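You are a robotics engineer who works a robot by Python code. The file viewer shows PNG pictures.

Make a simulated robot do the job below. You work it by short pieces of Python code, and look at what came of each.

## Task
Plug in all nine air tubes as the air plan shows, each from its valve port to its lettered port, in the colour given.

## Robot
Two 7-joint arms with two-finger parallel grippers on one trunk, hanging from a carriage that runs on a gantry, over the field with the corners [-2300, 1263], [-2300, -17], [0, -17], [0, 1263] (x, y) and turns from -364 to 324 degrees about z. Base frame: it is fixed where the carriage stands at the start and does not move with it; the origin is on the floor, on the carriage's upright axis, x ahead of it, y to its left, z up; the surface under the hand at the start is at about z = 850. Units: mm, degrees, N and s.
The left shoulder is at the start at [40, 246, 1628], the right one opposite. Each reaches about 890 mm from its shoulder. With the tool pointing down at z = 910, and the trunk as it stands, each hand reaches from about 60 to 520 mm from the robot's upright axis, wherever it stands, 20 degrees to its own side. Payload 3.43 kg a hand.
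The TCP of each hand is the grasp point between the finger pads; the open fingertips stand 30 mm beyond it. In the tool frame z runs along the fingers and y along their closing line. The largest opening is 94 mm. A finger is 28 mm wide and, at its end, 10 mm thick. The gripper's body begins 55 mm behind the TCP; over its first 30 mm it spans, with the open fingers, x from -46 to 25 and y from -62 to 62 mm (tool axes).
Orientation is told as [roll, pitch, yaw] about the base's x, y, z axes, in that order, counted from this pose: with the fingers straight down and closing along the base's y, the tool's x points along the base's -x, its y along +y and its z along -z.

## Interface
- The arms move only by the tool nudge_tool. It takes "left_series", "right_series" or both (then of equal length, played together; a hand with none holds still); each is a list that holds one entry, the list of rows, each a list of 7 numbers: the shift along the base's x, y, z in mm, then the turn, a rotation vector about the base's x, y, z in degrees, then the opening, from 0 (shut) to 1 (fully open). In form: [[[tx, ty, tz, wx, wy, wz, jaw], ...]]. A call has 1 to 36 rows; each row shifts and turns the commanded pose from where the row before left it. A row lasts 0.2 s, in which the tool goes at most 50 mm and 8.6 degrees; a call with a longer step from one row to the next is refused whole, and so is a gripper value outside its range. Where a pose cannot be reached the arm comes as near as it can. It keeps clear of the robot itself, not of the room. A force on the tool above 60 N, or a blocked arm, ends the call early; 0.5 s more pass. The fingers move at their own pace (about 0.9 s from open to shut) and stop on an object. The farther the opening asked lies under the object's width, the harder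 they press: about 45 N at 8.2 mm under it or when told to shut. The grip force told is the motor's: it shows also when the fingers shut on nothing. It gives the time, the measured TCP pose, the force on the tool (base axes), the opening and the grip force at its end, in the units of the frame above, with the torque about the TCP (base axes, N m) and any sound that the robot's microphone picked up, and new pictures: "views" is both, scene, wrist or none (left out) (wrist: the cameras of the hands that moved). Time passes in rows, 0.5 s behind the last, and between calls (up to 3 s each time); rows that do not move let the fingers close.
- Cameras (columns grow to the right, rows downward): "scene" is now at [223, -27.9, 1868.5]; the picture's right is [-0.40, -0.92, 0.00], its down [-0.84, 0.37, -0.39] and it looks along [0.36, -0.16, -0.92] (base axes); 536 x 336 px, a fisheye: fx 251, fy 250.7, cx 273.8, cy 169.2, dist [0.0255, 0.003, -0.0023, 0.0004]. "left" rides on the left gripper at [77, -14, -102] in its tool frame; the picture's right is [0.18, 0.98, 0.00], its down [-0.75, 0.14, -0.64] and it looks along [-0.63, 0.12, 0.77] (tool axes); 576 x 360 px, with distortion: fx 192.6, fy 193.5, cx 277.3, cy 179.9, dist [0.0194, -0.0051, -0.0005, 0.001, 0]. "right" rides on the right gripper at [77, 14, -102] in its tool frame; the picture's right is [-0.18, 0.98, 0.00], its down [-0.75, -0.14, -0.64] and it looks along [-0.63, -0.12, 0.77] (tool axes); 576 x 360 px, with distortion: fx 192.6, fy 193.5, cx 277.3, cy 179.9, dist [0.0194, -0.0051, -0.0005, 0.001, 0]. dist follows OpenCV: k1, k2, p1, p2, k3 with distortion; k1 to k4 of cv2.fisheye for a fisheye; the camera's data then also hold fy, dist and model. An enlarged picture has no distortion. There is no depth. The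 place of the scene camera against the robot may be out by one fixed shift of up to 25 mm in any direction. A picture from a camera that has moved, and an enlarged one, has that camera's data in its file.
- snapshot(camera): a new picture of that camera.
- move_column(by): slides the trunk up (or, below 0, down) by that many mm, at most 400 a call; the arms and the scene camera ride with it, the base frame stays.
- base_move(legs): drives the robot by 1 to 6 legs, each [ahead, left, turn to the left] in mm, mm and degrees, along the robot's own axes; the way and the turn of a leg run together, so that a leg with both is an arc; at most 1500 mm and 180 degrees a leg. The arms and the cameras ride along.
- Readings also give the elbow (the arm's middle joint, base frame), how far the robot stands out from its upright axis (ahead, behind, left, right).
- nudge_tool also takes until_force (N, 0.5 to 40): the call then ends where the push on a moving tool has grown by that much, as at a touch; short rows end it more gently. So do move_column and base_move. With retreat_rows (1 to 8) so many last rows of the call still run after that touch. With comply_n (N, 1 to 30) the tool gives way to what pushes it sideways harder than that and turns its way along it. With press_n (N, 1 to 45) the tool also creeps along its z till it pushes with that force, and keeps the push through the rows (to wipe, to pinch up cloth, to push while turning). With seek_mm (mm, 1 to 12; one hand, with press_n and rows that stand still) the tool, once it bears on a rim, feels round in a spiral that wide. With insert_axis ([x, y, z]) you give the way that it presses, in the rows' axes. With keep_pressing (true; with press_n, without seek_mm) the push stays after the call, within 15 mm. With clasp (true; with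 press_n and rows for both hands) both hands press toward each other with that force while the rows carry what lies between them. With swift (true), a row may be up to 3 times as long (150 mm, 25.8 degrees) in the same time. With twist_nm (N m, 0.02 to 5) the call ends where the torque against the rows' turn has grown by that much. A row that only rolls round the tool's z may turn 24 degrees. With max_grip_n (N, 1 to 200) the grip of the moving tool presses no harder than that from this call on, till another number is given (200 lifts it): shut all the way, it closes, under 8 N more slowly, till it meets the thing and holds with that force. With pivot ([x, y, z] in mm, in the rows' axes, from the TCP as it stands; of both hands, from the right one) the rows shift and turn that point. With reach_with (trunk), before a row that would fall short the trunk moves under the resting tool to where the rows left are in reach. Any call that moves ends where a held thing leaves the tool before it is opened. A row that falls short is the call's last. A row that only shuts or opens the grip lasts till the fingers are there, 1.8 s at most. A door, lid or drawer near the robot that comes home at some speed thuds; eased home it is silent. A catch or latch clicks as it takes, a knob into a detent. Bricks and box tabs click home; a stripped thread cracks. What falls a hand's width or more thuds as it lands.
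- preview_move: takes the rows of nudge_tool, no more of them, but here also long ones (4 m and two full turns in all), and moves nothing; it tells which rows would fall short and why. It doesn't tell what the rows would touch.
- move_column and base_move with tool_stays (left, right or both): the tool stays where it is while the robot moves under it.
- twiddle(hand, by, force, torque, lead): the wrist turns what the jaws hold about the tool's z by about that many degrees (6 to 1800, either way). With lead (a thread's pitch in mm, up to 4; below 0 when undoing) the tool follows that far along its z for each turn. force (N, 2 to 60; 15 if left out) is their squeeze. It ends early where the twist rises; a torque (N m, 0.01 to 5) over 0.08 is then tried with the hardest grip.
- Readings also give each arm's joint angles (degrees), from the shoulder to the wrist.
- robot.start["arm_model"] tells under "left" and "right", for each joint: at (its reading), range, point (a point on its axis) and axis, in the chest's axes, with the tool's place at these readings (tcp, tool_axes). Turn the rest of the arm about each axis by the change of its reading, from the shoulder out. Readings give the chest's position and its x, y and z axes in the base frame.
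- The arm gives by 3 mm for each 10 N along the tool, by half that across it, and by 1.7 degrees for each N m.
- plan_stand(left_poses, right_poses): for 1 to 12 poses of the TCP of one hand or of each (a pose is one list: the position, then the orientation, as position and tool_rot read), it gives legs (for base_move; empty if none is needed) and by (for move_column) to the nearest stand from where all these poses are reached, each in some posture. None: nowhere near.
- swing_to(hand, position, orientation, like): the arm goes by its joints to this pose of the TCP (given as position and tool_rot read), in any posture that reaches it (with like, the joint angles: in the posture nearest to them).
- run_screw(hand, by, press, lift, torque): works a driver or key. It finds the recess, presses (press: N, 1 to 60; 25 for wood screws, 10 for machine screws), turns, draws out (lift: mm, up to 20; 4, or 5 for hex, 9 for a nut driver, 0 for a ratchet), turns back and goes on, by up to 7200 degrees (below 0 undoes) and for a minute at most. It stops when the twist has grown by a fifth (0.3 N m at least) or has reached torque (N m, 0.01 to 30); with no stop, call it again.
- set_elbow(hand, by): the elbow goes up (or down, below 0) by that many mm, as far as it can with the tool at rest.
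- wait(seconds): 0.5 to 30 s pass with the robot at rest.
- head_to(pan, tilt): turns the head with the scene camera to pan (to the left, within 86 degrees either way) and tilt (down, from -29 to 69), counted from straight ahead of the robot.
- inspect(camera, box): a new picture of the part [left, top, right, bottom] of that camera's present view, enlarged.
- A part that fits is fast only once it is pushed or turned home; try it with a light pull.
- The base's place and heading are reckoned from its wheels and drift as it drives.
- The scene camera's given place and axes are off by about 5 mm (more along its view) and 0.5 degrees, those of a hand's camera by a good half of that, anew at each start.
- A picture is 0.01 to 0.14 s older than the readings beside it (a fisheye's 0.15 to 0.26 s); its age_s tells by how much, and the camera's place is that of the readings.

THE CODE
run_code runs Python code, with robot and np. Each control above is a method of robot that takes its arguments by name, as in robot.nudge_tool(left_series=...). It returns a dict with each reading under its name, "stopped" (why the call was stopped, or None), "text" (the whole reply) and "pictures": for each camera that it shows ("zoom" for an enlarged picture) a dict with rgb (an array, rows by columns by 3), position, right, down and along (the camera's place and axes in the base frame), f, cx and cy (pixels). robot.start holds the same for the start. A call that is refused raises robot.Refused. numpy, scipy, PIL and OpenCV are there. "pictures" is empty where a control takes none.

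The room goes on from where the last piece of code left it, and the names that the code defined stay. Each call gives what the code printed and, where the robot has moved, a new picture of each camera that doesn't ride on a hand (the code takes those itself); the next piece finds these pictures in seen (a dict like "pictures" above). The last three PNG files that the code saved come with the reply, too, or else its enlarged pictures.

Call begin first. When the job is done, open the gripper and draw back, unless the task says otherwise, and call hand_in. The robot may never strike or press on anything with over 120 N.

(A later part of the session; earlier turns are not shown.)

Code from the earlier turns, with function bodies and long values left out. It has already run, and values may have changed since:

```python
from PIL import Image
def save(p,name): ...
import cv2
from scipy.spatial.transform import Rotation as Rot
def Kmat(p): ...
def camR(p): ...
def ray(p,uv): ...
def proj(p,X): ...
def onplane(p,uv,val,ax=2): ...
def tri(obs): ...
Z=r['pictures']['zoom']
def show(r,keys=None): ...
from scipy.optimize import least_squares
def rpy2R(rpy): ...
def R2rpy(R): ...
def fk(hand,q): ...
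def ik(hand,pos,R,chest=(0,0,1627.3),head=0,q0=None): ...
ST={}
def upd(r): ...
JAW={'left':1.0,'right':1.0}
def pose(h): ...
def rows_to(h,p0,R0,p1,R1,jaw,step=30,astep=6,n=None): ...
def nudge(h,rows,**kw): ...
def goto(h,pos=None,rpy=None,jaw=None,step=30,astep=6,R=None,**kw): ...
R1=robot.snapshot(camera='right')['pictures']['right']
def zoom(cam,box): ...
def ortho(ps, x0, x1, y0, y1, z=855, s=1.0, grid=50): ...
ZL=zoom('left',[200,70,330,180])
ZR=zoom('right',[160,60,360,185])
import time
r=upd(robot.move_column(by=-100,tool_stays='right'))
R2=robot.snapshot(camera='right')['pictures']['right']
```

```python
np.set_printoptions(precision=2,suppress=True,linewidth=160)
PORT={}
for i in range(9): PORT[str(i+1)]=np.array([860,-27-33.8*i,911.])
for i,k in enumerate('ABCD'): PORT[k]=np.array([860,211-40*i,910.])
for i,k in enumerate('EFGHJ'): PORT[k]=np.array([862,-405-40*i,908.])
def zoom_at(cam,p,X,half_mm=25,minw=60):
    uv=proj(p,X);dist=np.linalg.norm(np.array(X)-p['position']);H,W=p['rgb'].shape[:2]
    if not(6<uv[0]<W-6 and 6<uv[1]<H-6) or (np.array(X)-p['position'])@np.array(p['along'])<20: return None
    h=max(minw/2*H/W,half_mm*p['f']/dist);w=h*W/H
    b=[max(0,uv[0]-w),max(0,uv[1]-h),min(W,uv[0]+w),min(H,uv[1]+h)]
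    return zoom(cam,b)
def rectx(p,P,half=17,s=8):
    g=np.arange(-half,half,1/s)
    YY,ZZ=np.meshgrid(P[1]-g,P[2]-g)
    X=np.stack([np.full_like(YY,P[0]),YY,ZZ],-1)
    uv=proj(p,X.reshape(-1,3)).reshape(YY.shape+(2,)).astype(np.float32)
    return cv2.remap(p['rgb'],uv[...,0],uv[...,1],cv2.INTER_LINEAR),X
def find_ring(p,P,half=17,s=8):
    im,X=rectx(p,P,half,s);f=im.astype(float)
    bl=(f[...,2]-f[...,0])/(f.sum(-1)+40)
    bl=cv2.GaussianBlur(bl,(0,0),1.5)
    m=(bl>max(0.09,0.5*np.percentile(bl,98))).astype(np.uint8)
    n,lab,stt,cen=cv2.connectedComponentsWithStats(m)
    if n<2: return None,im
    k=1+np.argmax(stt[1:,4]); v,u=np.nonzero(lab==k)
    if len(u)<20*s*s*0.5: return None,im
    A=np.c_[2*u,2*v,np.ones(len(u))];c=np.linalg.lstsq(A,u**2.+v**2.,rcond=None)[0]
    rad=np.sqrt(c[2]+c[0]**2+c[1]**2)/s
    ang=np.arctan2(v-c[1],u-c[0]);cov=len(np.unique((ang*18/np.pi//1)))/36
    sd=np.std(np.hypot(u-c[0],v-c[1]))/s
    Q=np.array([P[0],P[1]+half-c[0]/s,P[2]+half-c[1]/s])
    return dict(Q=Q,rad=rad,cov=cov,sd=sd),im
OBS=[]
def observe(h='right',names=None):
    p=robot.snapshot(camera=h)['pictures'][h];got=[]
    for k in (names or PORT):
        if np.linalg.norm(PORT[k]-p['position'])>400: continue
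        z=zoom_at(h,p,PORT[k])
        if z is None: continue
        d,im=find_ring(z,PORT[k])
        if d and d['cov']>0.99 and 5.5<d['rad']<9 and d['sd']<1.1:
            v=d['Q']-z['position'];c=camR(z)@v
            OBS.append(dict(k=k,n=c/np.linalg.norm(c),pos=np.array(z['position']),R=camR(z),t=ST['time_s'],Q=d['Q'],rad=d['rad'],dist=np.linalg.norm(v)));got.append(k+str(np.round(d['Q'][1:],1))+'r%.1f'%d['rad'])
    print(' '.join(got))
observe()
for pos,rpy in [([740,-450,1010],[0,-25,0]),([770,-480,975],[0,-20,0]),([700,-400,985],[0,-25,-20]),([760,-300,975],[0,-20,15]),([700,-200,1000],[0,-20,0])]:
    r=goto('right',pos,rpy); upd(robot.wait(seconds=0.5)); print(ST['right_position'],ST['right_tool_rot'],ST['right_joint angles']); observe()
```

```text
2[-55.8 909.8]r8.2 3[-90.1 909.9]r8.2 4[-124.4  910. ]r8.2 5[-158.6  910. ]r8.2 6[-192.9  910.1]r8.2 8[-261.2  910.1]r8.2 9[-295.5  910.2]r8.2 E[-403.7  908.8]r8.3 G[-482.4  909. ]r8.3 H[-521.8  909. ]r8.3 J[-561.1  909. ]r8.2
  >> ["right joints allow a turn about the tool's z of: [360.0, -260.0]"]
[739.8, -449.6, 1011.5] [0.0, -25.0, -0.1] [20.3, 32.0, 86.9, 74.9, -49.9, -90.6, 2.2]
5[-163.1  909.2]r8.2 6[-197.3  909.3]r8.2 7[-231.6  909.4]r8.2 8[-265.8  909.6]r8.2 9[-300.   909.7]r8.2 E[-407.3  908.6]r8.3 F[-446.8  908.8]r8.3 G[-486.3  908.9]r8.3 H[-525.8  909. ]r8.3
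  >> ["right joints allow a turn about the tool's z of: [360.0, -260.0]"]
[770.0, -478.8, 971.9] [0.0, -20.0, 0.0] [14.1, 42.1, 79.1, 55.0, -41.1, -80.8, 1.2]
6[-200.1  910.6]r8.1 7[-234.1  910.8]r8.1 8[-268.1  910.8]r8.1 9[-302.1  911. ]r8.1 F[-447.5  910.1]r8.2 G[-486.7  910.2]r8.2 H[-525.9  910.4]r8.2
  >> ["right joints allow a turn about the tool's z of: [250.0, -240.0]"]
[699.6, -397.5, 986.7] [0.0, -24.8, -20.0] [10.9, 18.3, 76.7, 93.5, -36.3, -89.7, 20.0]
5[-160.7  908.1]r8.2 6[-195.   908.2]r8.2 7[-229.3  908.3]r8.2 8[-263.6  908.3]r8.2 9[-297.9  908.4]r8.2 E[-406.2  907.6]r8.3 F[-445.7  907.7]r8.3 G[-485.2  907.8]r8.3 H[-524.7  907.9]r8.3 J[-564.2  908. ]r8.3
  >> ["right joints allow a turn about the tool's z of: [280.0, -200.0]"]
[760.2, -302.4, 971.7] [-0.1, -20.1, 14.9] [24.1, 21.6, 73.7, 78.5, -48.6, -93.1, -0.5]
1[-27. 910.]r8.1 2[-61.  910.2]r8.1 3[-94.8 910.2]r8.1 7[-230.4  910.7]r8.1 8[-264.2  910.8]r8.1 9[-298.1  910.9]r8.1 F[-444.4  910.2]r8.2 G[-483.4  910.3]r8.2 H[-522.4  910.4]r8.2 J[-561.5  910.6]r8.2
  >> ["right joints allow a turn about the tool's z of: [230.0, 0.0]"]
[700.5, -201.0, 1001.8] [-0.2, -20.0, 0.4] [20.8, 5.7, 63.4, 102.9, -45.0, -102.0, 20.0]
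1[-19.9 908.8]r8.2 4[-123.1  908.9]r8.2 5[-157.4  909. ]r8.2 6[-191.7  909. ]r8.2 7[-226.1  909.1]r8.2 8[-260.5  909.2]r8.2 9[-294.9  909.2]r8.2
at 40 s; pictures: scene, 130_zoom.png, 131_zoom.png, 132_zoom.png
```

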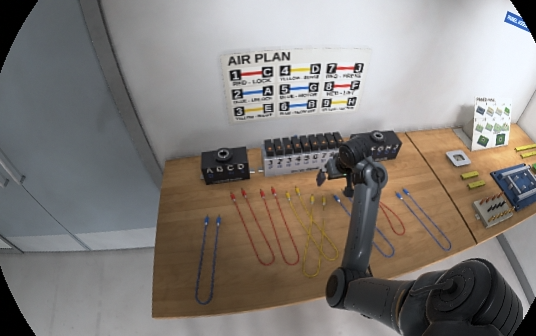

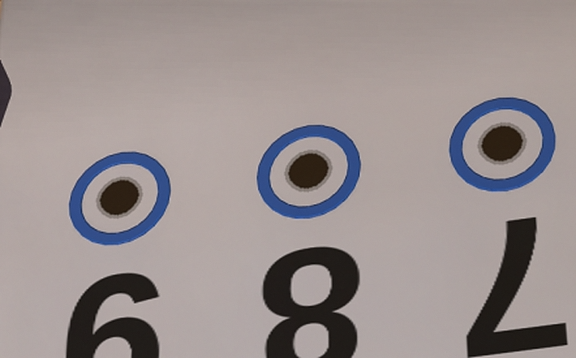

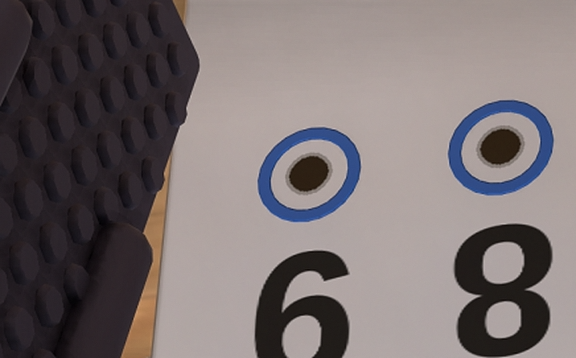

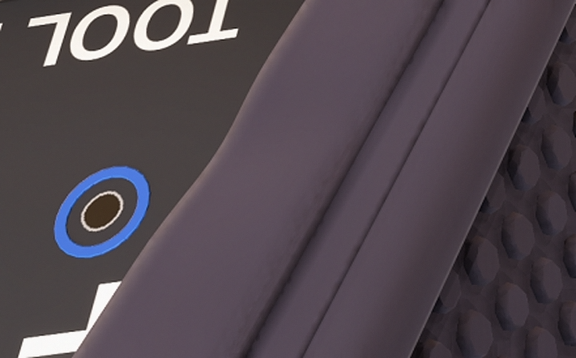

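```python
for pos,rpy in [([770,-150,975],[0,-20,0]),([770,-50,1000],[0,-10,-15]),([760,60,975],[0,-25,15]),([770,160,975],[0,-22,0]),([740,100,1020],[0,-30,30]),([730,-20,990],[0,-22,10])]:
    pv=robot.preview_move(right_series=[rows_to('right',*pose('right'),pos,rpy2R(rpy),1)])
    r=goto('right',pos,rpy); upd(robot.wait(seconds=0.5)); print(ST['right_position'],ST['right_tool_rot'],ST['right_joint angles']); observe()
def bundle(OBS,perview=0.4):
    ks=sorted({o['k'] for o in OBS});ts=sorted({o['t'] for o in OBS})
    def f(x):
        dp=x[:3];dR=Rot.from_rotvec(np.radians(x[3:6])).as_matrix();P=x[6:6+3*len(ks)].reshape(-1,3);V=x[6+3*len(ks):].reshape(-1,6);res=[]
        for o in OBS:
            v=V[ts.index(o['t'])]
            pos=o['pos']+o['R'].T@dp+v[:3];d=Rot.from_rotvec(np.radians(v[3:])).as_matrix()@o['R'].T@dR@o['n']
            w=P[ks.index(o['k'])]-pos
            res+=list((w-d*(w@d))/0.1)
        return np.r_[res,dp/3,x[3:6]/0.3,(V[:,:3]/perview).ravel(),(V[:,3:]/0.1).ravel()]
    x0=np.r_[np.zeros(6),np.array([PORT[k] for k in ks]).ravel(),np.zeros(6*len(ts))]
    s=least_squares(f,x0)
    C=np.linalg.inv(s.jac.T@s.jac)
    print('dp,dr',s.x[:6],'sd',np.sqrt(np.diag(C))[:6],'rms',np.sqrt(np.mean(s.fun[:3*len(OBS)]**2))*0.1)
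    print(s.x[6+3*len(ks):].reshape(-1,6))
    return s.x[:6],{k:s.x[6+3*i:9+3*i] for i,k in enumerate(ks)}
HE,PP=bundle(OBS)
for k in PP: print(k,PP[k])
save(robot.snapshot(camera='right')['pictures']['right'],'a.png')
```

```text
>> ["right joints allow a turn about the tool's z of: [240.0, -250.0]"]
[768.4, -149.4, 974.8] [0.5, -20.0, -0.2] [19.7, 16.4, 46.8, 86.0, -38.1, -91.7, 31.0]
1[-22.  912.3]r8.1 4[-123.2  912.5]r8.1 5[-156.8  912.5]r8.1 6[-190.6  912.5]r8.1 7[-224.2  912.6]r8.0 C[127.2 912.1]r8.1 D[ 88.7 912.2]r8.1 E[-400.1  911.6]r8.2 F[-439.   911.7]r8.2
  >> ["right joints allow a turn about the tool's z of: [200.0, -30.0]"]
[771.2, -48.6, 1000.7] [-0.4, -10.2, -15.1] [29.8, 17.3, 30.0, 77.7, -25.1, -103.7, 47.1]
B[172.2 913.2]r8.1 C[133.7 913.3]r8.1 D[ 95.2 913.4]r8.1
  >> ["right joints allow a turn about the tool's z of: [320.0, -290.0]"]
[761.1, 60.8, 973.9] [0.0, -24.6, 15.2] [24.5, 16.0, 18.3, 80.8, -36.0, -83.1, 41.9]
C[135.6 909.9]r8.1 D[ 96.8 910. ]r8.1
  >> ["right joints allow a turn about the tool's z of: [290.0, -350.0]"]
[771.5, 159.7, 975.9] [0.2, -22.2, -0.2] [38.5, 16.5, -3.4, 63.3, -17.8, -83.8, 55.1]
A[216.8 910.2]r8.0 B[178.3 910.4]r8.1 C[139.6 910.5]r8.1 D[100.9 910.6]r8.0
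  >> ["right joints allow a turn about the tool's z of: [330.0, -280.0]"]
[740.0, 96.5, 1020.1] [-0.2, -30.1, 30.3] [26.1, 8.6, 24.8, 88.5, -44.9, -84.9, 31.0]
A[211.1 912.8]r8.1 B[172.5 912.9]r8.1 C[133.8 912.9]r8.1 D[ 95.2 912.9]r8.1
  >> ["right joints allow a turn about the tool's z of: [230.0, -240.0]"]
[727.3, -19.9, 991.5] [-0.1, -22.0, 10.2] [19.6, 8.6, 34.3, 94.6, -39.8, -94.6, 35.6]
1[-17.5 910.7]r8.1 2[-51.6 910.8]r8.1 6[-188.2  911. ]r8.2 7[-222.4  911.1]r8.2 8[-256.6  911.2]r8.2 9[-290.8  911.3]r8.2 A[212.3 910.4]r8.2
dp,dr [ 1.21 -1.18  2.5  -0.06  0.08  0.16] sd [0.81 1.8  1.12 0.13 0.1  0.06] rms 0.019693316501531753
[[ 0.12 -1.19  0.24 -0.13 -0.09 -0.09]
 [ 0.17 -0.12  0.03  0.02 -0.04 -0.03]
 [-0.2   0.11 -0.22  0.01  0.08 -0.04]
 [ 0.08  0.49  0.15  0.06 -0.05  0.03]
 [-0.25  0.24  0.13  0.02  0.01 -0.02]
 [ 0.83  0.04 -0.07 -0.04 -0.13 -0.01]
 [-0.91  0.46 -0.11  0.01  0.16  0.05]
 [-0.12 -0.11  0.01  0.    0.02  0.01]
 [ 0.13 -0.12  0.17 -0.   -0.06 -0.04]
 [ 0.12  0.03  0.2   0.03 -0.06 -0.01]
 [-0.22  0.28 -0.35 -0.02  0.13  0.11]
 [ 0.26 -0.12 -0.18 -0.01  0.01  0.03]]
1 [868.2  -15.47 904.88]
2 [868.17 -50.54 904.85]
3 [867.85 -85.8  905.03]
4 [ 868.05 -120.59  904.9 ]
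5 [ 868.01 -155.48  904.88]
6 [ 868.03 -190.46  904.85]
7 [ 868.05 -225.44  904.81]
8 [ 868.02 -260.43  904.82]
9 [ 868.09 -295.43  904.77]
A [867.39 219.36 905.66]
B [868.42 179.96 905.  ]
C [868.48 140.   904.91]
D [868.6  100.05 904.79]
E [ 868.54 -405.53  904.4 ]
F [ 868.68 -445.68  904.32]
G [ 868.87 -485.9   904.2 ]
H [ 869.13 -526.22  904.  ]
J [ 868.75 -566.01  904.23]
at 52 s; pictures: scene, a.png
```

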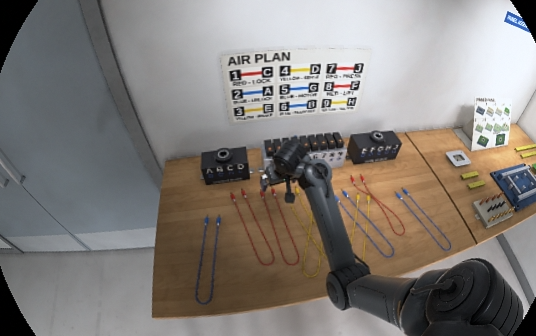

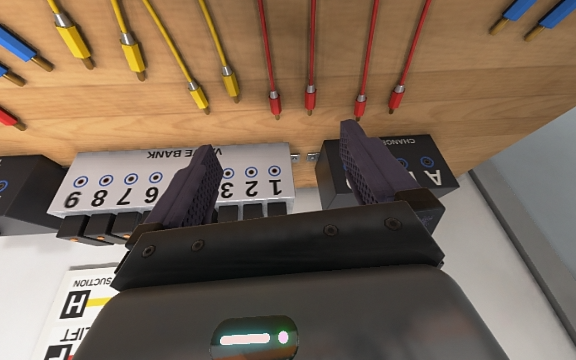

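```python
for k in PP: PORT[k]=PP[k].copy()
def fix(p,he=None):
    he=HE if he is None else he
    q=dict(p);R=camR(p);dR=Rot.from_rotvec(np.radians(he[3:6])).as_matrix()
    q['position']=np.array(p['position'])+R.T@he[:3];Rt=(R.T@dR).T
    q['right'],q['down'],q['along']=Rt;return q
def t2w(v,h='right'):
    p,R=pose(h);return p+np.array(v,float)@R.T
def w2t(X,h='right'):
    p,R=pose(h);return (np.array(X,float)-p)@R
def mark(p,pts,col=(0,255,0),im=None):
    im=p['rgb'].copy() if im is None else im
    for uv in np.atleast_2d(proj(p,pts)):
        if np.all(np.abs(uv)<5000): cv2.drawMarker(im,(int(round(uv[0])),int(round(uv[1]))),col,cv2.MARKER_CROSS,7,1)
    return im
def fingerpts(w):
    return t2w([[x,s*w/2,z] for s in(-1,1) for x in(-14,14) for z in(30,20,10,0,-10)])
F1a=zoom('right',[165,125,261,185]);F1b=zoom('right',[310,105,406,165])
Image.fromarray(np.hstack([mark(fix(F1a),fingerpts(94)),mark(fix(F1b),fingerpts(94))])).save('a.png')
def jaw(h,w,n=1,**kw):
    JAW[h]=float(np.clip(w/94,0,1));return nudge(h,[[0,0,0,0,0,0,JAW[h]]]*n,**kw)
r=jaw('right',22); upd(robot.wait(seconds=0.5));print(ST['right_grip_width'])
F2=zoom('right',[220,115,330,195]);Image.fromarray(mark(fix(F2),fingerpts(ST['right_grip_width']))).save('b.png')
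save(robot.snapshot(camera='right')['pictures']['right'],'c.png')
```

```text
>> ["right joints allow a turn about the tool's z of: [230.0, -240.0]"]
21.8
at 53 s; pictures: scene, a.png, b.png, c.png
```

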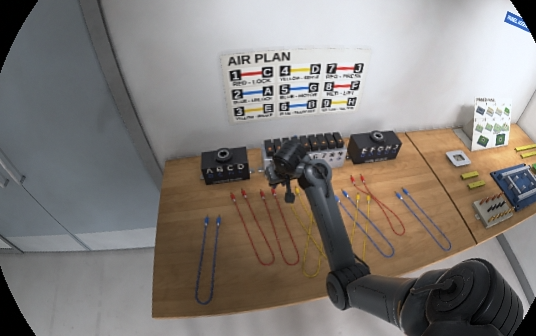

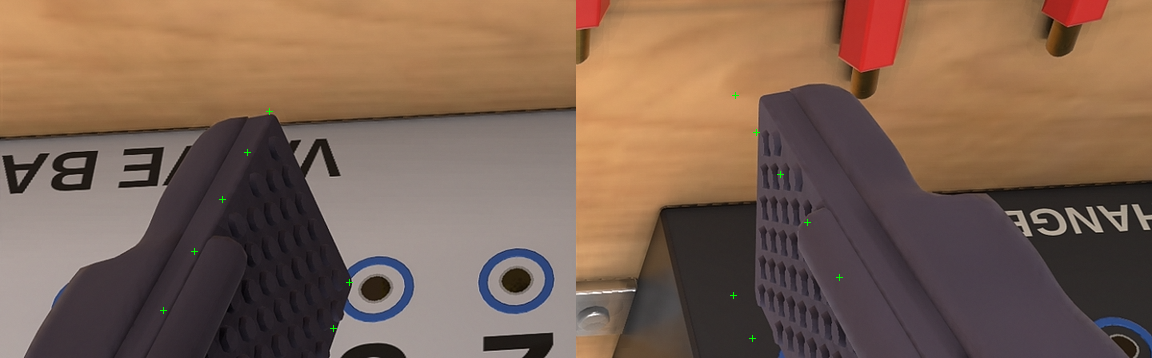

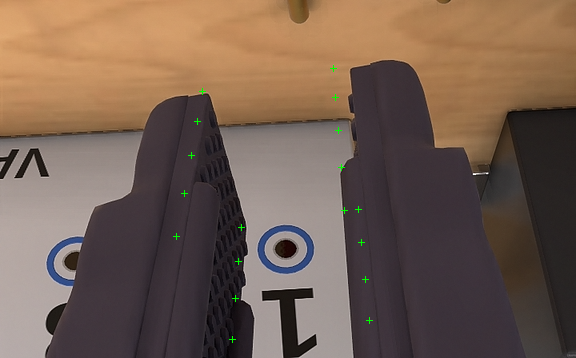

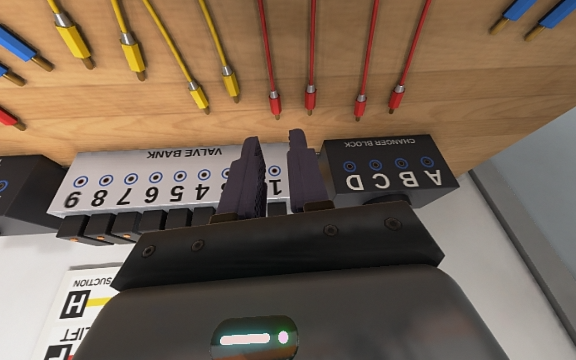

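```python
def toolcam(p,h='right',shift=(0,0,0)):
    P,R=pose(h);q=dict(p);q['position']=(np.array(p['position'])-P)@R+np.array(shift)
    for k in('right','down','along'): q[k]=np.array(p[k])@R
    return q
w=21.8
for nm,f in(('raw',lambda p:p),('fix',fix)):
    print(nm,toolcam(f(F2))['position'])
    print(tri([(toolcam(f(F1a),shift=(0,47,0)),(273,115)),(toolcam(f(F2),shift=(0,w/2,0)),(208,94))]))
    print(tri([(toolcam(f(F1b),shift=(0,-47,0)),(184,96)),(toolcam(f(F2),shift=(0,-w/2,0)),(351,68))]))
    print(onplane(toolcam(f(F1a)),[(273,115),(351,282)],30),onplane(toolcam(f(F1b)),[(184,96),(180,300)],30))
# plugs from two views
Pa=robot.snapshot(camera='right')['pictures']['right']
Za=zoom('right',[255,70,335,130]);save(Za,'a.png')
r=goto('right',[720,40,960],[0,-10,-25]);upd(robot.wait(seconds=0.5))
Pb=robot.snapshot(camera='right')['pictures']['right']
Zb=zoom_at('right',fix(Pb),[780,5,857],35);save(Zb,'b.png');save(Pb,'c.png')
```

```text
raw [  77.37   15.69 -102.79]
(array([15.25, -0.11, 25.54]), array([0., 0.]))
(array([14.96,  1.49, 26.58]), array([0.02, 0.02]))
[[ 13.09 -49.29  30.  ]
 [-14.79 -49.23  30.  ]] [[ 13.33  49.36  30.  ]
 [-15.85  49.4   30.  ]]
fix [  76.45   16.75 -100.12]
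(array([14.15,  1.19, 28.31]), array([0.04, 0.04]))
(array([13.84,  2.82, 29.09]), array([0.02, 0.02]))
[[ 13.38 -46.62  30.  ]
 [-13.95 -46.61  30.  ]] [[ 13.38  50.05  30.  ]
 [-15.28  50.07  30.  ]]
  >> ["right joints allow a turn about the tool's z of: [180.0, -60.0]"]
at 55 s; pictures: scene, a.png, b.png, c.png
```

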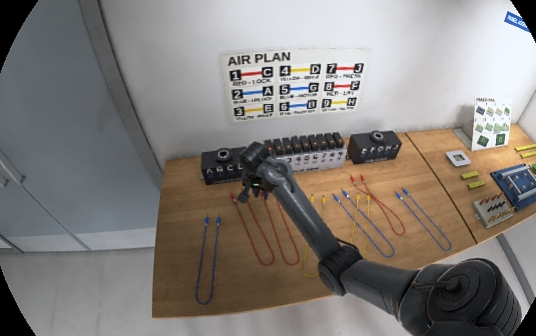

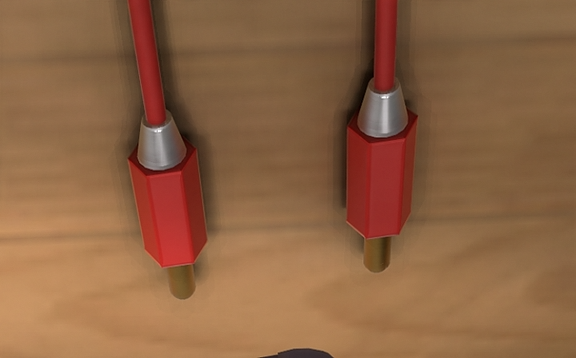

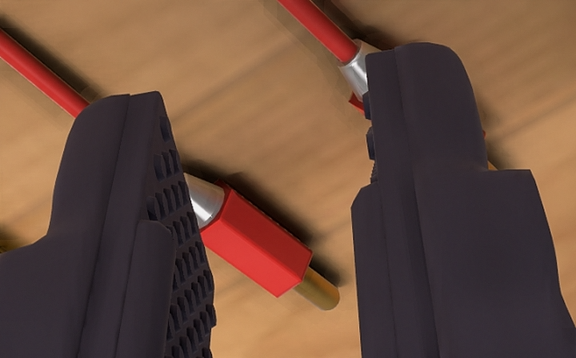

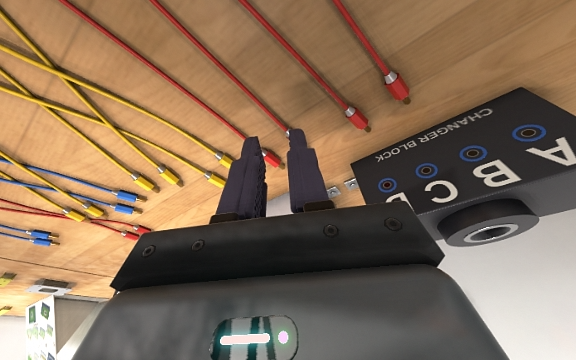

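```python
print(toolcam(Pb)['position'],camR(toolcam(Pb)), toolcam(Pb)['right'])
Rct=camR(toolcam(Pb))
dp_prior=Rct@np.array([76.45-77.37,14.9-15.69,-99.2+102.79]);print(dp_prior)
def bundle(OBS,perview=0.4,dp0=np.zeros(3),sdp=3,verbose=True):
    ks=sorted({o['k'] for o in OBS});ts=sorted({o['t'] for o in OBS})
    def f(x):
        dp=x[:3];dR=Rot.from_rotvec(np.radians(x[3:6])).as_matrix();P=x[6:6+3*len(ks)].reshape(-1,3);V=x[6+3*len(ks):].reshape(-1,6);res=[]
        RV=Rot.from_rotvec(np.radians(V[:,3:])).as_matrix()
        for o in OBS:
            i=ts.index(o['t']);v=V[i]
            pos=o['pos']+o['R'].T@dp+v[:3];d=RV[i]@o['R'].T@dR@o['n']
            w=P[ks.index(o['k'])]-pos
            res+=list((w-d*(w@d))/0.05)
        return np.r_[res,(dp-dp0)/sdp,x[3:6]/0.3,(V[:,:3]/perview).ravel(),(V[:,3:]/0.1).ravel()]
    x0=np.r_[np.zeros(6),np.array([PORT[k] for k in ks]).ravel(),np.zeros(6*len(ts))]
    s=least_squares(f,x0)
    print('dp,dr',s.x[:6],'rms',np.sqrt(np.mean(s.fun[:3*len(OBS)]**2))*0.05)
    if verbose: print(s.x[6+3*len(ks):].reshape(-1,6))
    return s.x[:6],{k:s.x[6+3*i:9+3*i] for i,k in enumerate(ks)}
HE,PP=bundle(OBS,dp0=dp_prior,sdp=0.4,verbose=False)
for k in PP: print(k,PP[k],end='; ');PORT[k]=PP[k].copy()
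print()
print('tip',tri([(fix(Za),(182,288)),(fix(Zb),(328,299))]))
X=onplane(fix(Za),[(182,288),(178,256),(163,160),(156,120)],857);print(X,np.linalg.norm(np.diff(X,axis=0),axis=1))
X=onplane(fix(Za),[(168,285),(195,283),(129,158),(198,150),(130,5),(151,5)],857);print(X,np.linalg.norm(np.diff(X,axis=0),axis=1))
```

```text
[  76.15   14.76 -100.97] [[-0.18  0.98 -0.  ]
 [-0.75 -0.14 -0.64]
 [-0.63 -0.12  0.77]] [-0.18  0.98 -0.  ]
[-0.61 -1.5   3.43]
dp,dr [-0.22 -1.6   3.27 -0.05  0.11  0.19] rms 0.013769959183740858
1 [868.22 -16.76 904.3 ]; 2 [868.23 -51.77 904.24]; 3 [868.06 -86.9  904.3 ]; 4 [ 868.27 -121.74  904.15]; 5 [ 868.32 -156.62  904.06]; 6 [ 868.38 -191.61  903.99]; 7 [ 868.43 -226.6   903.92]; 8 [ 868.45 -261.61  903.88]; 9 [ 868.55 -296.64  903.79]; A [867.69 218.06 905.01]; B [868.52 178.66 904.46]; C [868.65 138.78 904.29]; D [868.8   98.88 904.12]; E [ 868.91 -406.87  903.45]; F [ 869.04 -447.03  903.35]; G [ 869.25 -487.28  903.2 ]; H [ 869.52 -527.63  902.98]; J [ 869.21 -567.5   903.15]; 
tip (array([810.45,  -8.81, 856.7 ]), array([0.08, 0.08]))
[[810.27  -8.84 857.  ]
 [800.93  -9.76 857.  ]
 [776.08 -12.8  857.  ]
 [766.94 -14.06 857.  ]] [ 9.39 25.03  9.23]
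[[809.17 -12.   857.  ]
 [808.97  -5.91 857.  ]
 [775.26 -19.57 857.  ]
 [774.11  -5.82 857.  ]
 [743.84 -18.28 857.  ]
 [743.99 -14.59 857.  ]] [ 6.09 36.37 13.8  32.74  3.69]
at 55 s; pictures: none, as the robot has not moved
```

```python
def nudge(h,rows,**kw):
    r=robot.nudge_tool(**{h+'_series':[rows]},**kw); upd(r)
    extra=[l for l in r['text'].split('\n') if not any(l.startswith(k) for k in ['time_s','left_','right_','trunk travel','robot x','stands out','chest','head pan','right joints allow','left joints allow'])]
    if extra: print('  >>',extra)
    return r
def rep():
    p=robot.snapshot(camera='right')['pictures']['right'];q=toolcam(p)
    print(ST['right_position'],ST['right_tool_rot'],p['position'],q['position'],Rot.from_matrix(camR(q)@Rct.T).as_rotvec(degrees=True),ST['chest position'],ST['robot x, y, heading'])
for i in range(2): upd(robot.wait(seconds=0.5));rep()
for d in [(0,0,5),(0,0,5),(5,0,0),(0,5,0),(0,0,0),(0,0,0),(-5,-5,-10)]:
    nudge('right',[[*d,0,0,0,JAW['right']]]);rep()
upd(robot.wait(seconds=1));rep()
```

```text
[719.6, 41.2, 960.7] [0.1, -9.9, -25.4] [ 642.5   94.  1047.1] [  76.07   14.8  -100.96] [ 0.01 -0.03 -0.  ] [-1.1, -0.6, 1349.5] [-0.5, -0.4, 42.2]
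[719.6, 41.2, 960.7] [0.1, -9.9, -25.3] [ 642.4   94.  1047. ] [  76.15   14.92 -100.87] [ 0.    0.05 -0.06] [-1.1, -0.6, 1349.5] [-0.5, -0.4, 42.2]
[720.7, 40.0, 963.3] [0.1, -9.9, -25.3] [ 641.8   96.  1050.3] [  78.89   17.09 -102.05] [-0.03  0.02 -0.15] [-1.1, -0.6, 1349.5] [-0.4, -0.4, 42.2]
[721.8, 41.5, 968.6] [0.1, -9.9, -25.3] [ 642.8   95.1 1055.7] [  77.95   14.88 -102.  ] [0.03 0.1  0.05] [-1.1, -0.6, 1349.5] [-0.5, -0.4, 42.2]
[725.3, 41.7, 970.0] [0.1, -9.9, -25.3] [ 648.5   95.8 1056.3] [  76.34   16.27 -100.9 ] [ 0.05  0.06 -0.14] [-0.8, -0.5, 1349.5] [-0.4, -0.4, 42.2]
[725.1, 48.2, 969.0] [0.1, -9.9, -25.4] [ 646.5  101.7 1054.9] [  77.78   14.79 -100.75] [ 0.09  0.   -0.07] [-1.0, -0.5, 1349.5] [-0.4, -0.4, 42.2]
[725.1, 48.1, 969.0] [0.1, -9.9, -25.4] [ 646.4  101.5 1054.9] [  77.83   14.66 -100.76] [ 0.09 -0.01 -0.06] [-1.0, -0.6, 1349.5] [-0.5, -0.4, 42.2]
[725.0, 48.0, 968.9] [0.1, -9.9, -25.3] [ 646.3  101.5 1054.9] [  77.83   14.91 -100.86] [ 0.08  0.06 -0.11] [-1.1, -0.6, 1349.5] [-0.5, -0.4, 42.2]
[719.5, 40.8, 958.7] [0.2, -9.9, -25.3] [ 641.2   96.  1045.7] [  78.02   16.8  -101.87] [ 0.11  0.09 -0.05] [-1.0, -0.5, 1349.5] [-0.5, -0.4, 42.2]
[719.3, 40.8, 958.6] [0.1, -9.9, -25.3] [ 641.    96.  1045.6] [  78.02   16.62 -101.9 ] [ 0.06  0.05 -0.09] [-1.1, -0.6, 1349.5] [-0.5, -0.4, 42.2]
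at 61 s; pictures: scene
```

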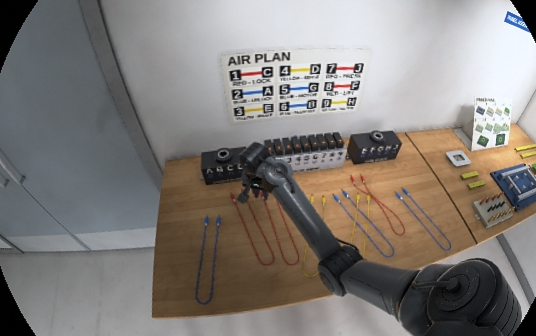

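```python
from scipy.optimize import minimize
ZT=856.3
def axis_of(yaw,pit=0):
    y,p=np.radians(yaw),np.radians(pit);return np.array([np.cos(p)*np.cos(y),np.cos(p)*np.sin(y),np.sin(p)])
def circ(c,a,r,n=16):
    u=np.cross(a,[0,0,1.]);u/=np.linalg.norm(u);v=np.cross(a,u);t=np.linspace(0,2*np.pi,n,endpoint=False)
    return c+r*(np.outer(np.cos(t),u)+np.outer(np.sin(t),v))
# c = middle of the sleeve
SL=12.5;TIP=25.0
def plug_parts(c,a):
    return dict(stem=np.vstack([circ(c+SL*a,a,3),circ(c+(TIP-3)*a,a,3),circ(c+(TIP-1)*a,a,2.2),c+TIP*a]),
                sleeve=np.vstack([circ(c+SL*a,a,6.5),circ(c-SL*a,a,6.5)]),
                cone=np.vstack([circ(c-SL*a,a,4.8),circ(c-(SL+9)*a,a,3)]))
def pproj(p,X):
    c=(X-p['position'])@np.array([p['right'],p['down'],p['along']]).T
    return c[:,:2]/c[:,2:]*p['f']+[p['cx'],p['cy']]
def hull(p,X): return cv2.convexHull(pproj(p,X).astype(np.float32)).reshape(-1,2)
def classes(rgb,col):
    f=cv2.GaussianBlur(rgb,(0,0),1).astype(np.float32);R,G,B=f[...,0],f[...,1],f[...,2];S=R+G+B+15
    sg=lambda x:1/(1+np.exp(-np.clip(x,-30,30)))
    if col=='r': s=sg(((R-1.9*G)/S)/0.03)
    if col=='b': s=sg(((B-1.45*R)/S)/0.03)
    if col=='y': s=sg(((G-2.2*B)/S)/0.025)*sg((G/(R+5)-0.72)/0.02)
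    mx=f.max(-1);mn=f.min(-1);g=sg((0.22-(mx-mn)/(mx+5))/0.04)*sg((mx-85)/8)
    return s,g
def fit_plug(p,c0,yaw0,col,z=ZT,search=12,dyaw=(-20,0,20),pit=0):
    s,g=classes(p['rgb'],col);H,W=s.shape
    def sc(x):
        c=np.array([x[0],x[1],z]);a=axis_of(x[2],pit);P=plug_parts(c,a)
        m=np.zeros((H,W),np.uint8);k=np.zeros((H,W),np.uint8)
        cv2.fillConvexPoly(m,np.int32(hull(p,P['sleeve'])*16),255,cv2.LINE_AA,4)
        cv2.fillConvexPoly(k,np.int32(hull(p,P['cone'])*16),255,cv2.LINE_AA,4)
        m=m.astype(np.float32)/255;k=k.astype(np.float32)/255
        if (p['position']-c)@a<0: m=m*(1-k)
        else: k=k*(1-m)
        return -(np.sum(m*(s-0.45))+np.sum(k*(g-0.3)))/(0.55*m.sum()+0.7*k.sum()+1)
    G=[(c0[0]+dx,c0[1]+dy,yaw0+dw) for dx in np.arange(-search,search+1,6) for dy in np.arange(-search,search+1,4) for dw in dyaw]
    x=min(G,key=sc)
    o=minimize(sc,x,method='Nelder-Mead',options=dict(initial_simplex=np.array(x)+np.vstack([np.zeros(3),np.diag([3,2,8])]),xatol=0.05,fatol=1e-4))
    return np.array([o.x[0],o.x[1],z]),o.x[2],-o.fun
def draw_plug(p,c,a,im=None):
    im=p['rgb'].copy() if im is None else im
    for k,X in plug_parts(c,a).items(): cv2.polylines(im,[np.int32(hull(p,X)*16)],True,(0,255,0),1,cv2.LINE_AA,4)
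    return im
HE,PP=bundle(OBS,dp0=Rct@np.array([-0.95,-0.7,2.3]),sdp=0.4,verbose=False)
for k in PP: PORT[k]=PP[k].copy()
print({k:list(np.round(v,1)) for k,v in PORT.items() if k in 'AD19EJ'})
ims=[]
for zz,c0 in[(Za,[788,-12]),(Za,[784,30])]:
    t=time.time();c,yw,q=fit_plug(fix(zz),c0,0,'r');print(c,yw,q,time.time()-t);ims.append(draw_plug(fix(zz),c,axis_of(yw)))
Image.fromarray(np.hstack(ims)).save('a.png')
r=jaw('right',40)
r=goto('right',[750,130,960],[0,-15,12]);upd(robot.wait(seconds=0.5));print(ST['right_joint angles'])
Pc=robot.snapshot(camera='right')['pictures']['right'];save(Pc,'b.png')
z=fix(zoom_at('right',fix(Pc),[790,140,857],35));c,yw,q=fit_plug(z,[790,140],12,'r');print(c,yw,q)
Image.fromarray(draw_plug(z,c,axis_of(yw))).save('c.png')
```

```text
dp,dr [-0.17 -0.73  2.42 -0.06  0.11  0.18] rms 0.013740113433950311
{'1': [np.float64(867.9), np.float64(-16.8), np.float64(905.5)], '9': [np.float64(868.2), np.float64(-296.7), np.float64(905.0)], 'A': [np.float64(867.4), np.float64(218.0), np.float64(906.1)], 'D': [np.float64(868.5), np.float64(98.8), np.float64(905.3)], 'E': [np.float64(868.6), np.float64(-406.9), np.float64(904.7)], 'J': [np.float64(868.8), np.float64(-567.5), np.float64(904.4)]}
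[787.96 -11.6  856.3 ] 6.929121295555509 0.6713874340057373 0.4129946231842041
[782.8   32.15 856.3 ] 6.634778441818313 0.6794000864028931 0.42595839500427246
[35.7, 13.9, 10.5, 65.2, -35.2, -88.0, 49.8]
[787.9  144.77 856.3 ] 14.173508490153434 0.6955575346946716
at 64 s; pictures: scene, a.png, b.png, c.png
```

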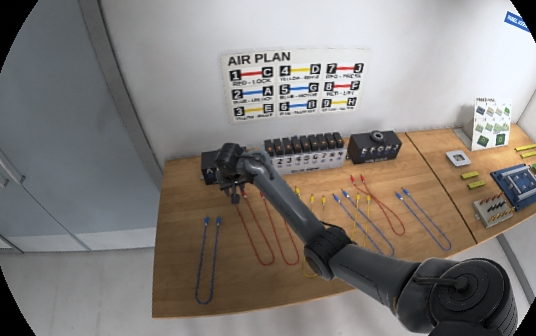

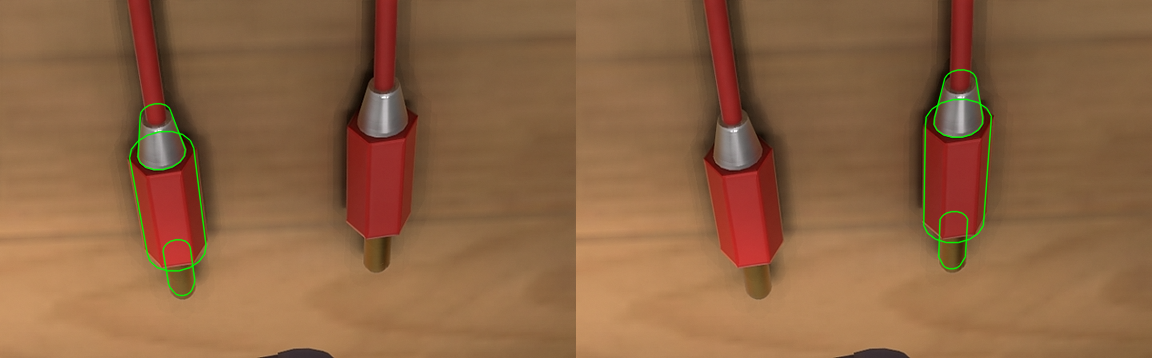

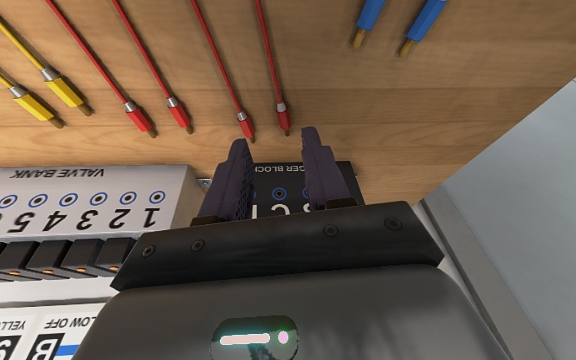

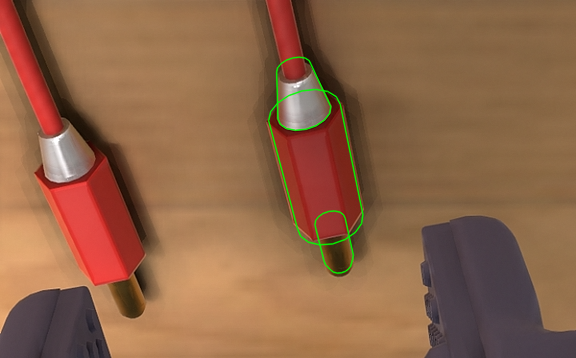

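```python
SL=12.0;TIP=25.7
def plug_parts(c,a):
    return dict(stem=np.vstack([circ(c+SL*a,a,3),circ(c+(TIP-3)*a,a,3),circ(c+(TIP-1)*a,a,2.2),c+TIP*a]),
                sleeve=np.vstack([circ(c+SL*a,a,6.4),circ(c-SL*a,a,6.4)]),
                cone=np.vstack([circ(c-SL*a,a,4.8),circ(c-(SL+7)*a,a,3)]))
CT=np.array([76.45,14.9,-99.2])
def look(h='right'):
    p=fix(robot.snapshot(camera=h)['pictures'][h]);R=rpy2R(ST[h+'_tool_rot'])
    p['tcp']=p['position']-R@CT;return p
TH=15;ZTAB=850.0
def grasp_pose(c,yaw,th=TH,clear=1.2,back=3.5):
    t=np.radians(th);a=axis_of(yaw)
    s=SL-back-(30*np.sin(t)+14*np.cos(t))
    P=np.array(c,float)+s*a;P[2]=ZTAB+clear+30*np.cos(t)+14*np.sin(t)
    return P,[0,-th,yaw]
def see_plug(c0,yaw0,col,search=6,dyaw=(-10,0,10),z=None,pit=0):
    p=look();zz=fix(zoom_at('right',p,[c0[0],c0[1],ZT if z is None else z],32))
    c,yw,q=fit_plug(zz,c0,yaw0,col,z=ZT if z is None else z,search=search,dyaw=dyaw,pit=pit)
    print('plug',c,'yaw %.1f q %.2f'%(yw,q),'tcp',p['tcp'],ST['right_position'])
    return c,yw,q,p,draw_plug(zz,c,axis_of(yw,pit))
P,rp=grasp_pose(c,yw)
r=goto('right',P+[0,0,25],rp,jaw=26/94);upd(robot.wait(seconds=0.5))
c,yw,q,p,im=see_plug(c,yw,'r');Image.fromarray(im).save('a.png');save(p,'b.png')
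P,rp=grasp_pose(c,yw);print(P-p['tcp'],ST['right_tool_rot'],ST['right_elbow'],ST['right_joint angles'])
cb,ywb,qb=fit_plug(fix(Zb),[788,-11.6],7,'r');print(cb,ywb,qb);Image.fromarray(draw_plug(fix(Zb),cb,axis_of(ywb))).save('c.png')
```

```text
plug [787.35 143.27 856.3 ] yaw 14.0 q 0.71 tcp [779.36 143.69 909.39] [778.6, 144.3, 909.7]
[ -4.42  -3.52 -25.59] [0.3, -15.0, 14.3] [438.2, -68.8, 1129.1] [41.9, 17.3, 1.5, 46.8, -28.9, -73.7, 45.6]
[787.05 -12.26 856.3 ] 6.300922590180441 0.6972036957740784
at 66 s; pictures: scene, a.png, b.png, c.png
```

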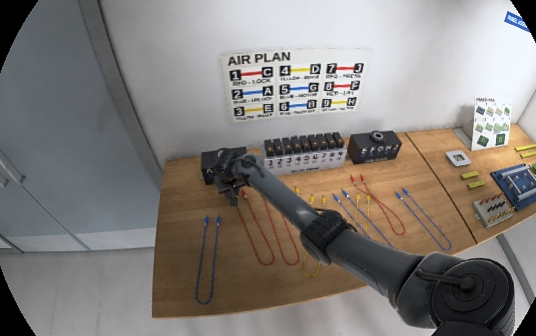

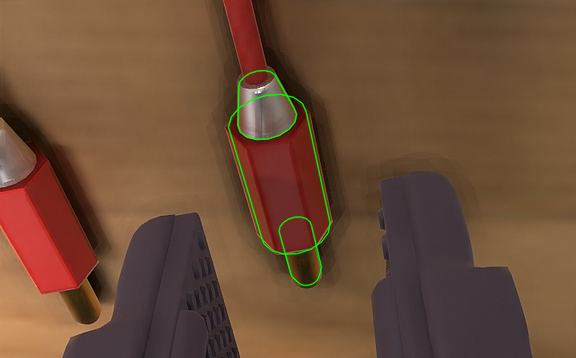

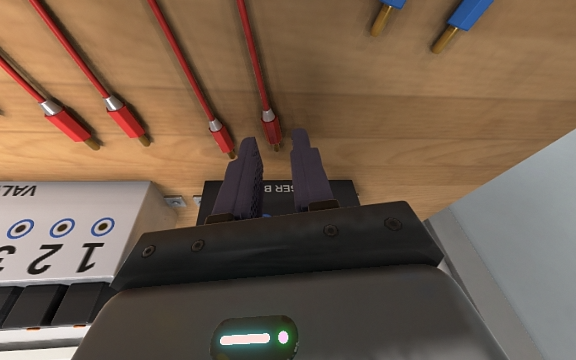

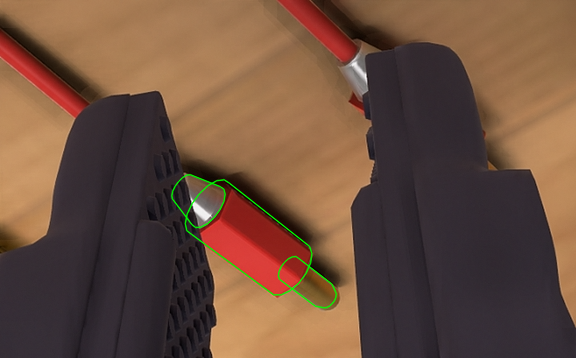

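```python
TIP=26.3
def shift(d,w=(0,0,0),h='right',step=25,n=None,**kw):
    d=np.array(d,float);w=np.array(w,float)
    if n is None: n=int(max(1,np.ceil(np.linalg.norm(d)/step),np.ceil(np.linalg.norm(w)/6)))
    return nudge(h,[[*map(float,d/n),*map(float,w/n),JAW[h]]]*n,**kw)
def rot_to(rpy,h='right'): return Rot.from_matrix(rpy2R(rpy)@rpy2R(ST[h+'_tool_rot']).T).as_rotvec(degrees=True)
d=P-p['tcp']
shift([d[0],d[1],0],rot_to(rp));shift([0,0,d[2]+5],step=10)
p=look();print(p['tcp']-P,ST['right_position']-P,ST['right_contact_force'])
r=shift([0,0,-10],step=0.7,until_force=3);print(r['stopped'],r['text'][-200:])
p=look();print(p['tcp']-P,ST['right_position']-P,ST['right_contact_force'],ST['right_wrist_torque'])
save(zoom('right',[220,115,330,215]),'a.png')
```

```text
[-1.61 -0.57  3.66] [-2.54 -1.17  3.9 ] [0.3, -0.1, 0.1]
  >> ["stopped in row 10 (right hand): the force on the tool changed by as much as was asked; the commanded pose now lies on the row's line, as far along as the tool got"]
stopped in row 10 (right hand): the force on the tool changed by as much as was asked; the commanded pose now lies on the row's line, as far along as the tool got , 1.0]]
head pan, tilt: [-51.9, 48.0]
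stopped in row 10 (right hand): the force on the tool changed by as much as was asked; the commanded pose now lies on the row's line, as far along as the tool got
[-3.14 -0.1  -1.23] [-4.04 -0.07 -2.5 ] [-0.2, -0.3, -0.4] [0.01, 0.03, 0.04]
at 70 s; pictures: scene, a.png
```

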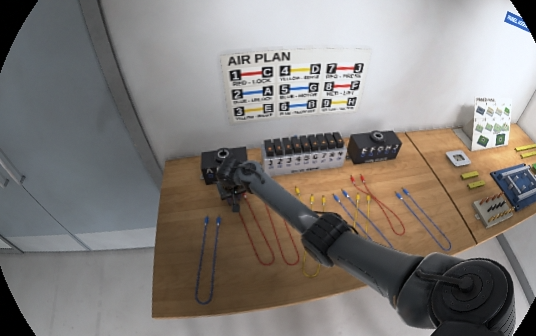

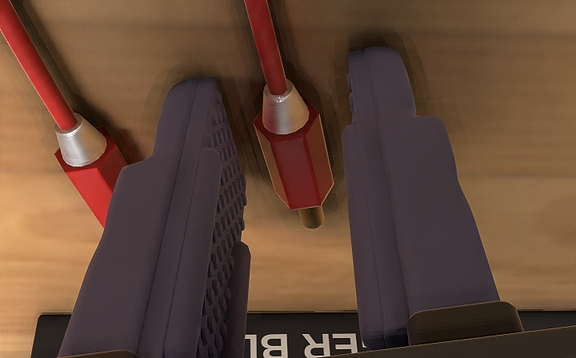

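```python
c,yw,q,p,im=see_plug(c,yw,'r',search=0,dyaw=(0,))
P,rp=grasp_pose(c,yw);d=P-p['tcp'];print(d)
shift([d[0],d[1],0.8])
c,yw,q,p,im=see_plug(c,yw,'r',search=0,dyaw=(0,));Image.fromarray(im).save('a.png')
P,rp=grasp_pose(c,yw);print(P-p['tcp'],ST['right_contact_force'])
Rg=rpy2R(ST['right_tool_rot']);print('plug in tool',(c-p['tcp'])@Rg, axis_of(yw)@Rg)
r=jaw('right',0);print(ST['right_grip_width'],ST['right_finger_force'],ST['right_contact_force'])
G1=zoom('right',[235,125,315,205]);save(G1,'b.png')
shift([0,0,12],step=4);print(ST['right_grip_width'],ST['right_finger_force'],ST['right_contact_force'])
G2=zoom('right',[235,125,315,205]);save(G2,'c.png')
```

```text
plug [786.18 142.92 856.3 ] yaw 13.8 q 0.45 tcp [771.8  140.07 882.57] [770.9, 140.1, 881.3]
[ 1.96 -0.2   1.23]
plug [784.24 143.26 856.3 ] yaw 13.9 q 0.42 tcp [773.67 139.14 882.19] [773.9, 138.8, 882.5]
[-1.84  1.05  1.61] [0.1, -0.1, 0.5]
plug in tool [-4.32  1.5  27.9 ] [-0.97 -0.    0.25]
12.2 44.7 [0.6, 0.2, 0.3]
12.2 44.9 [-0.8, -1.1, 0.1]
at 72 s; pictures: scene, a.png, b.png, c.png
```

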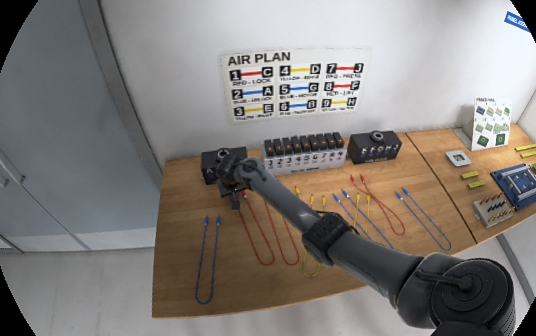

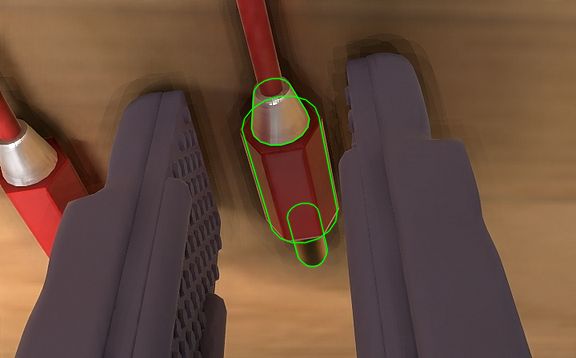

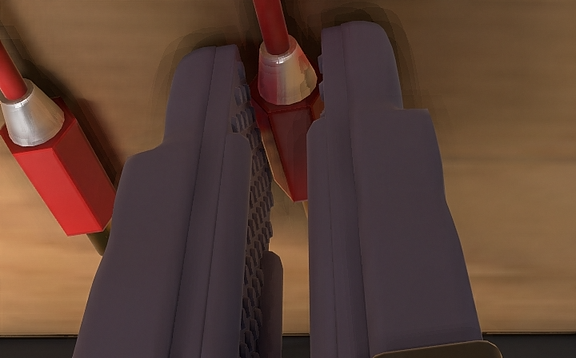

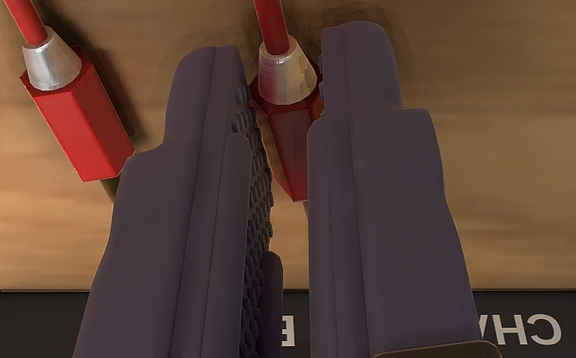

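```python
HOLD=dict(c=np.array([-4.0,0,27.6]),a=np.array([-np.cos(np.radians(14.7)),0,np.sin(np.radians(14.7))]))
def locate(p=None,names=None,verbose=True,maxd=260):
    p=look() if p is None else p;obs=[]
    for k in (names or PORT):
        if k in FILLED or np.linalg.norm(PORT[k]-p['position'])>maxd: continue
        z=zoom_at('right',p,PORT[k],20)
        if z is None: continue
        z=fix(z);d,im=find_ring(z,PORT[k],half=15)
        if d and d['cov']>0.8 and 7.9<d['rad']<9.0 and d['sd']<1.0: obs.append((k,d['Q'],d['rad'],d['cov']))
    if not obs:
        print('no ring seen');return p,None
    o=p['position']
    def f(x):
        dR=Rot.from_rotvec(np.radians(x[3:])).as_matrix();res=[]
        for k,Q,rad,cov in obs:
            d=dR@(Q-o);d/=np.linalg.norm(d);w=PORT[k]-(o+x[:3]);res+=list((w-d*(w@d))/(0.1 if cov>0.99 else 0.3))
        return np.r_[res,x[:3]/1.0,x[3:]/0.1]
    s=least_squares(f,np.zeros(6));x=s.x
    if verbose: print('rings',[(k,round(r_,2),round(cv,2)) for k,Q,r_,cv in obs],'corr',x)
    dR=Rot.from_rotvec(np.radians(x[3:])).as_matrix()
    q=dict(p);q['position']=o+x[:3]
    for k in('right','down','along'): q[k]=dR@p[k]
    q['Rt']=dR@rpy2R(ST['right_tool_rot']);q['tcp']=q['position']-q['Rt']@CT
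    return q,x
FILLED=set()
def tip_of(p):
    R=p.get('Rt',rpy2R(ST['right_tool_rot']));return p['tcp']+R@(HOLD['c']+TIP*HOLD['a']),R@HOLD['a']
def ins_pose(k,gap,roll=0,up=0):
    th=np.degrees(np.arctan2(HOLD['a'][2],-HOLD['a'][0]))
    R=Rot.from_euler('x',roll,degrees=True).as_matrix()@rpy2R([0,-th,0])
    return PORT[k]+[-gap,0,up]-R@(HOLD['c']+TIP*HOLD['a']),R
P,R=ins_pose('C',14);print(P)
shift([0,0,30]);r=goto('right',P+[-15,0,0],R=R,step=15);r=goto('right',P,R=R,step=8);upd(robot.wait(seconds=0.5))
p,x=locate();t,a=tip_of(p);print(t-PORT['C'],a,ST['right_joint angles'],ST['right_contact_force'])
z=fix(zoom('right',[190,120,370,220]));Image.fromarray(mark(z,[PORT[k] for k in 'ABCD']+[t])).save('a.png')
S=robot.snapshot(camera='scene')['pictures']['scene'];save(zoom_at('scene',S,PORT['C']+[-30,0,0],70),'b.png')
```

```text
[817.21 138.71 931.12]
rings [('1', np.float64(8.41), 1.0), ('A', np.float64(8.4), 1.0), ('B', np.float64(8.44), 1.0)] corr [ 1.07  0.27  0.77  0.03 -0.04 -0.12]
[-13.53   0.74  -0.04] [ 1. -0.  0.] [51.7, 17.8, -2.3, 33.3, -17.7, -72.2, 48.8] [-0.1, -0.3, 0.6]
at 75 s; pictures: scene, a.png, b.png
```

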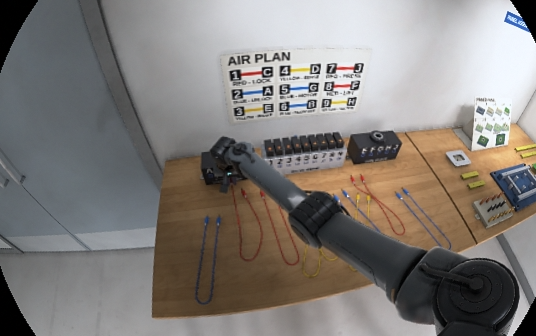

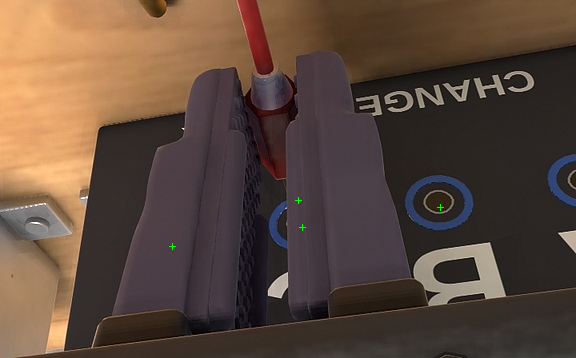

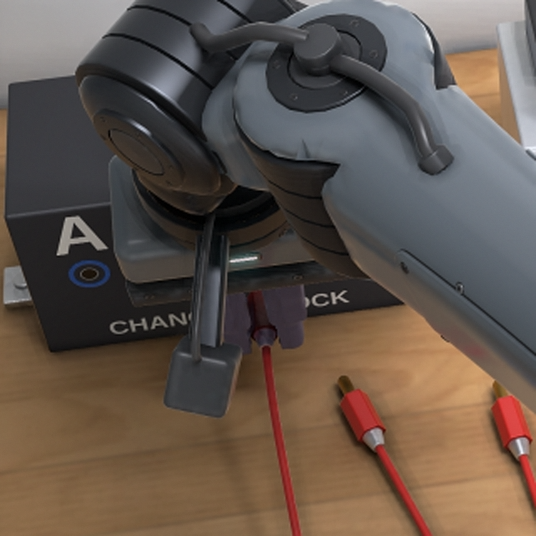

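```python
def held_view(p,box=[245,125,305,190]):
    z=zoom('right',box);z=dict(z);R=p.get('Rt',rpy2R(ST['right_tool_rot']))
    for k in('position','right','down','along'): z[k]=p[k]
    return draw_plug(z,p['tcp']+R@HOLD['c'],R@HOLD['a']),z
im,z=held_view(p);Image.fromarray(np.hstack([im,z['rgb']])).save('a.png')
e=PORT['C']-t
shift([8,e[1],e[2]],step=4)
p,x=locate();t,a=tip_of(p);print(t-PORT['C'])
r=shift([18,0,0],step=1,until_force=6);print(r['stopped'])
p,x=locate();t,a=tip_of(p);print(t-PORT['C'],ST['right_contact_force'],ST['right_wrist_torque'],ST['right_grip_width'])
im,z=held_view(p);Image.fromarray(np.hstack([im,z['rgb']])).save('b.png')
```

```text
rings [('1', np.float64(8.4), 1.0), ('A', np.float64(8.37), 1.0), ('B', np.float64(8.42), 1.0)] corr [ 0.51  0.1   1.63 -0.09 -0.05 -0.07]
[-5.44  0.21  0.48]
  >> ["stopped in row 8 (right hand): the force on the tool changed by as much as was asked; the commanded pose now lies on the row's line, as far along as the tool got"]
stopped in row 8 (right hand): the force on the tool changed by as much as was asked; the commanded pose now lies on the row's line, as far along as the tool got
rings [('1', np.float64(8.4), 1.0), ('A', np.float64(8.37), 1.0), ('B', np.float64(8.42), 1.0)] corr [ 0.54  1.1   1.61  0.   -0.05 -0.06]
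[-0.79 -0.82  0.69] [-4.1, -0.2, 2.8] [0.0, 0.04, 0.03] 12.2
at 78 s; pictures: scene, a.png, b.png
```

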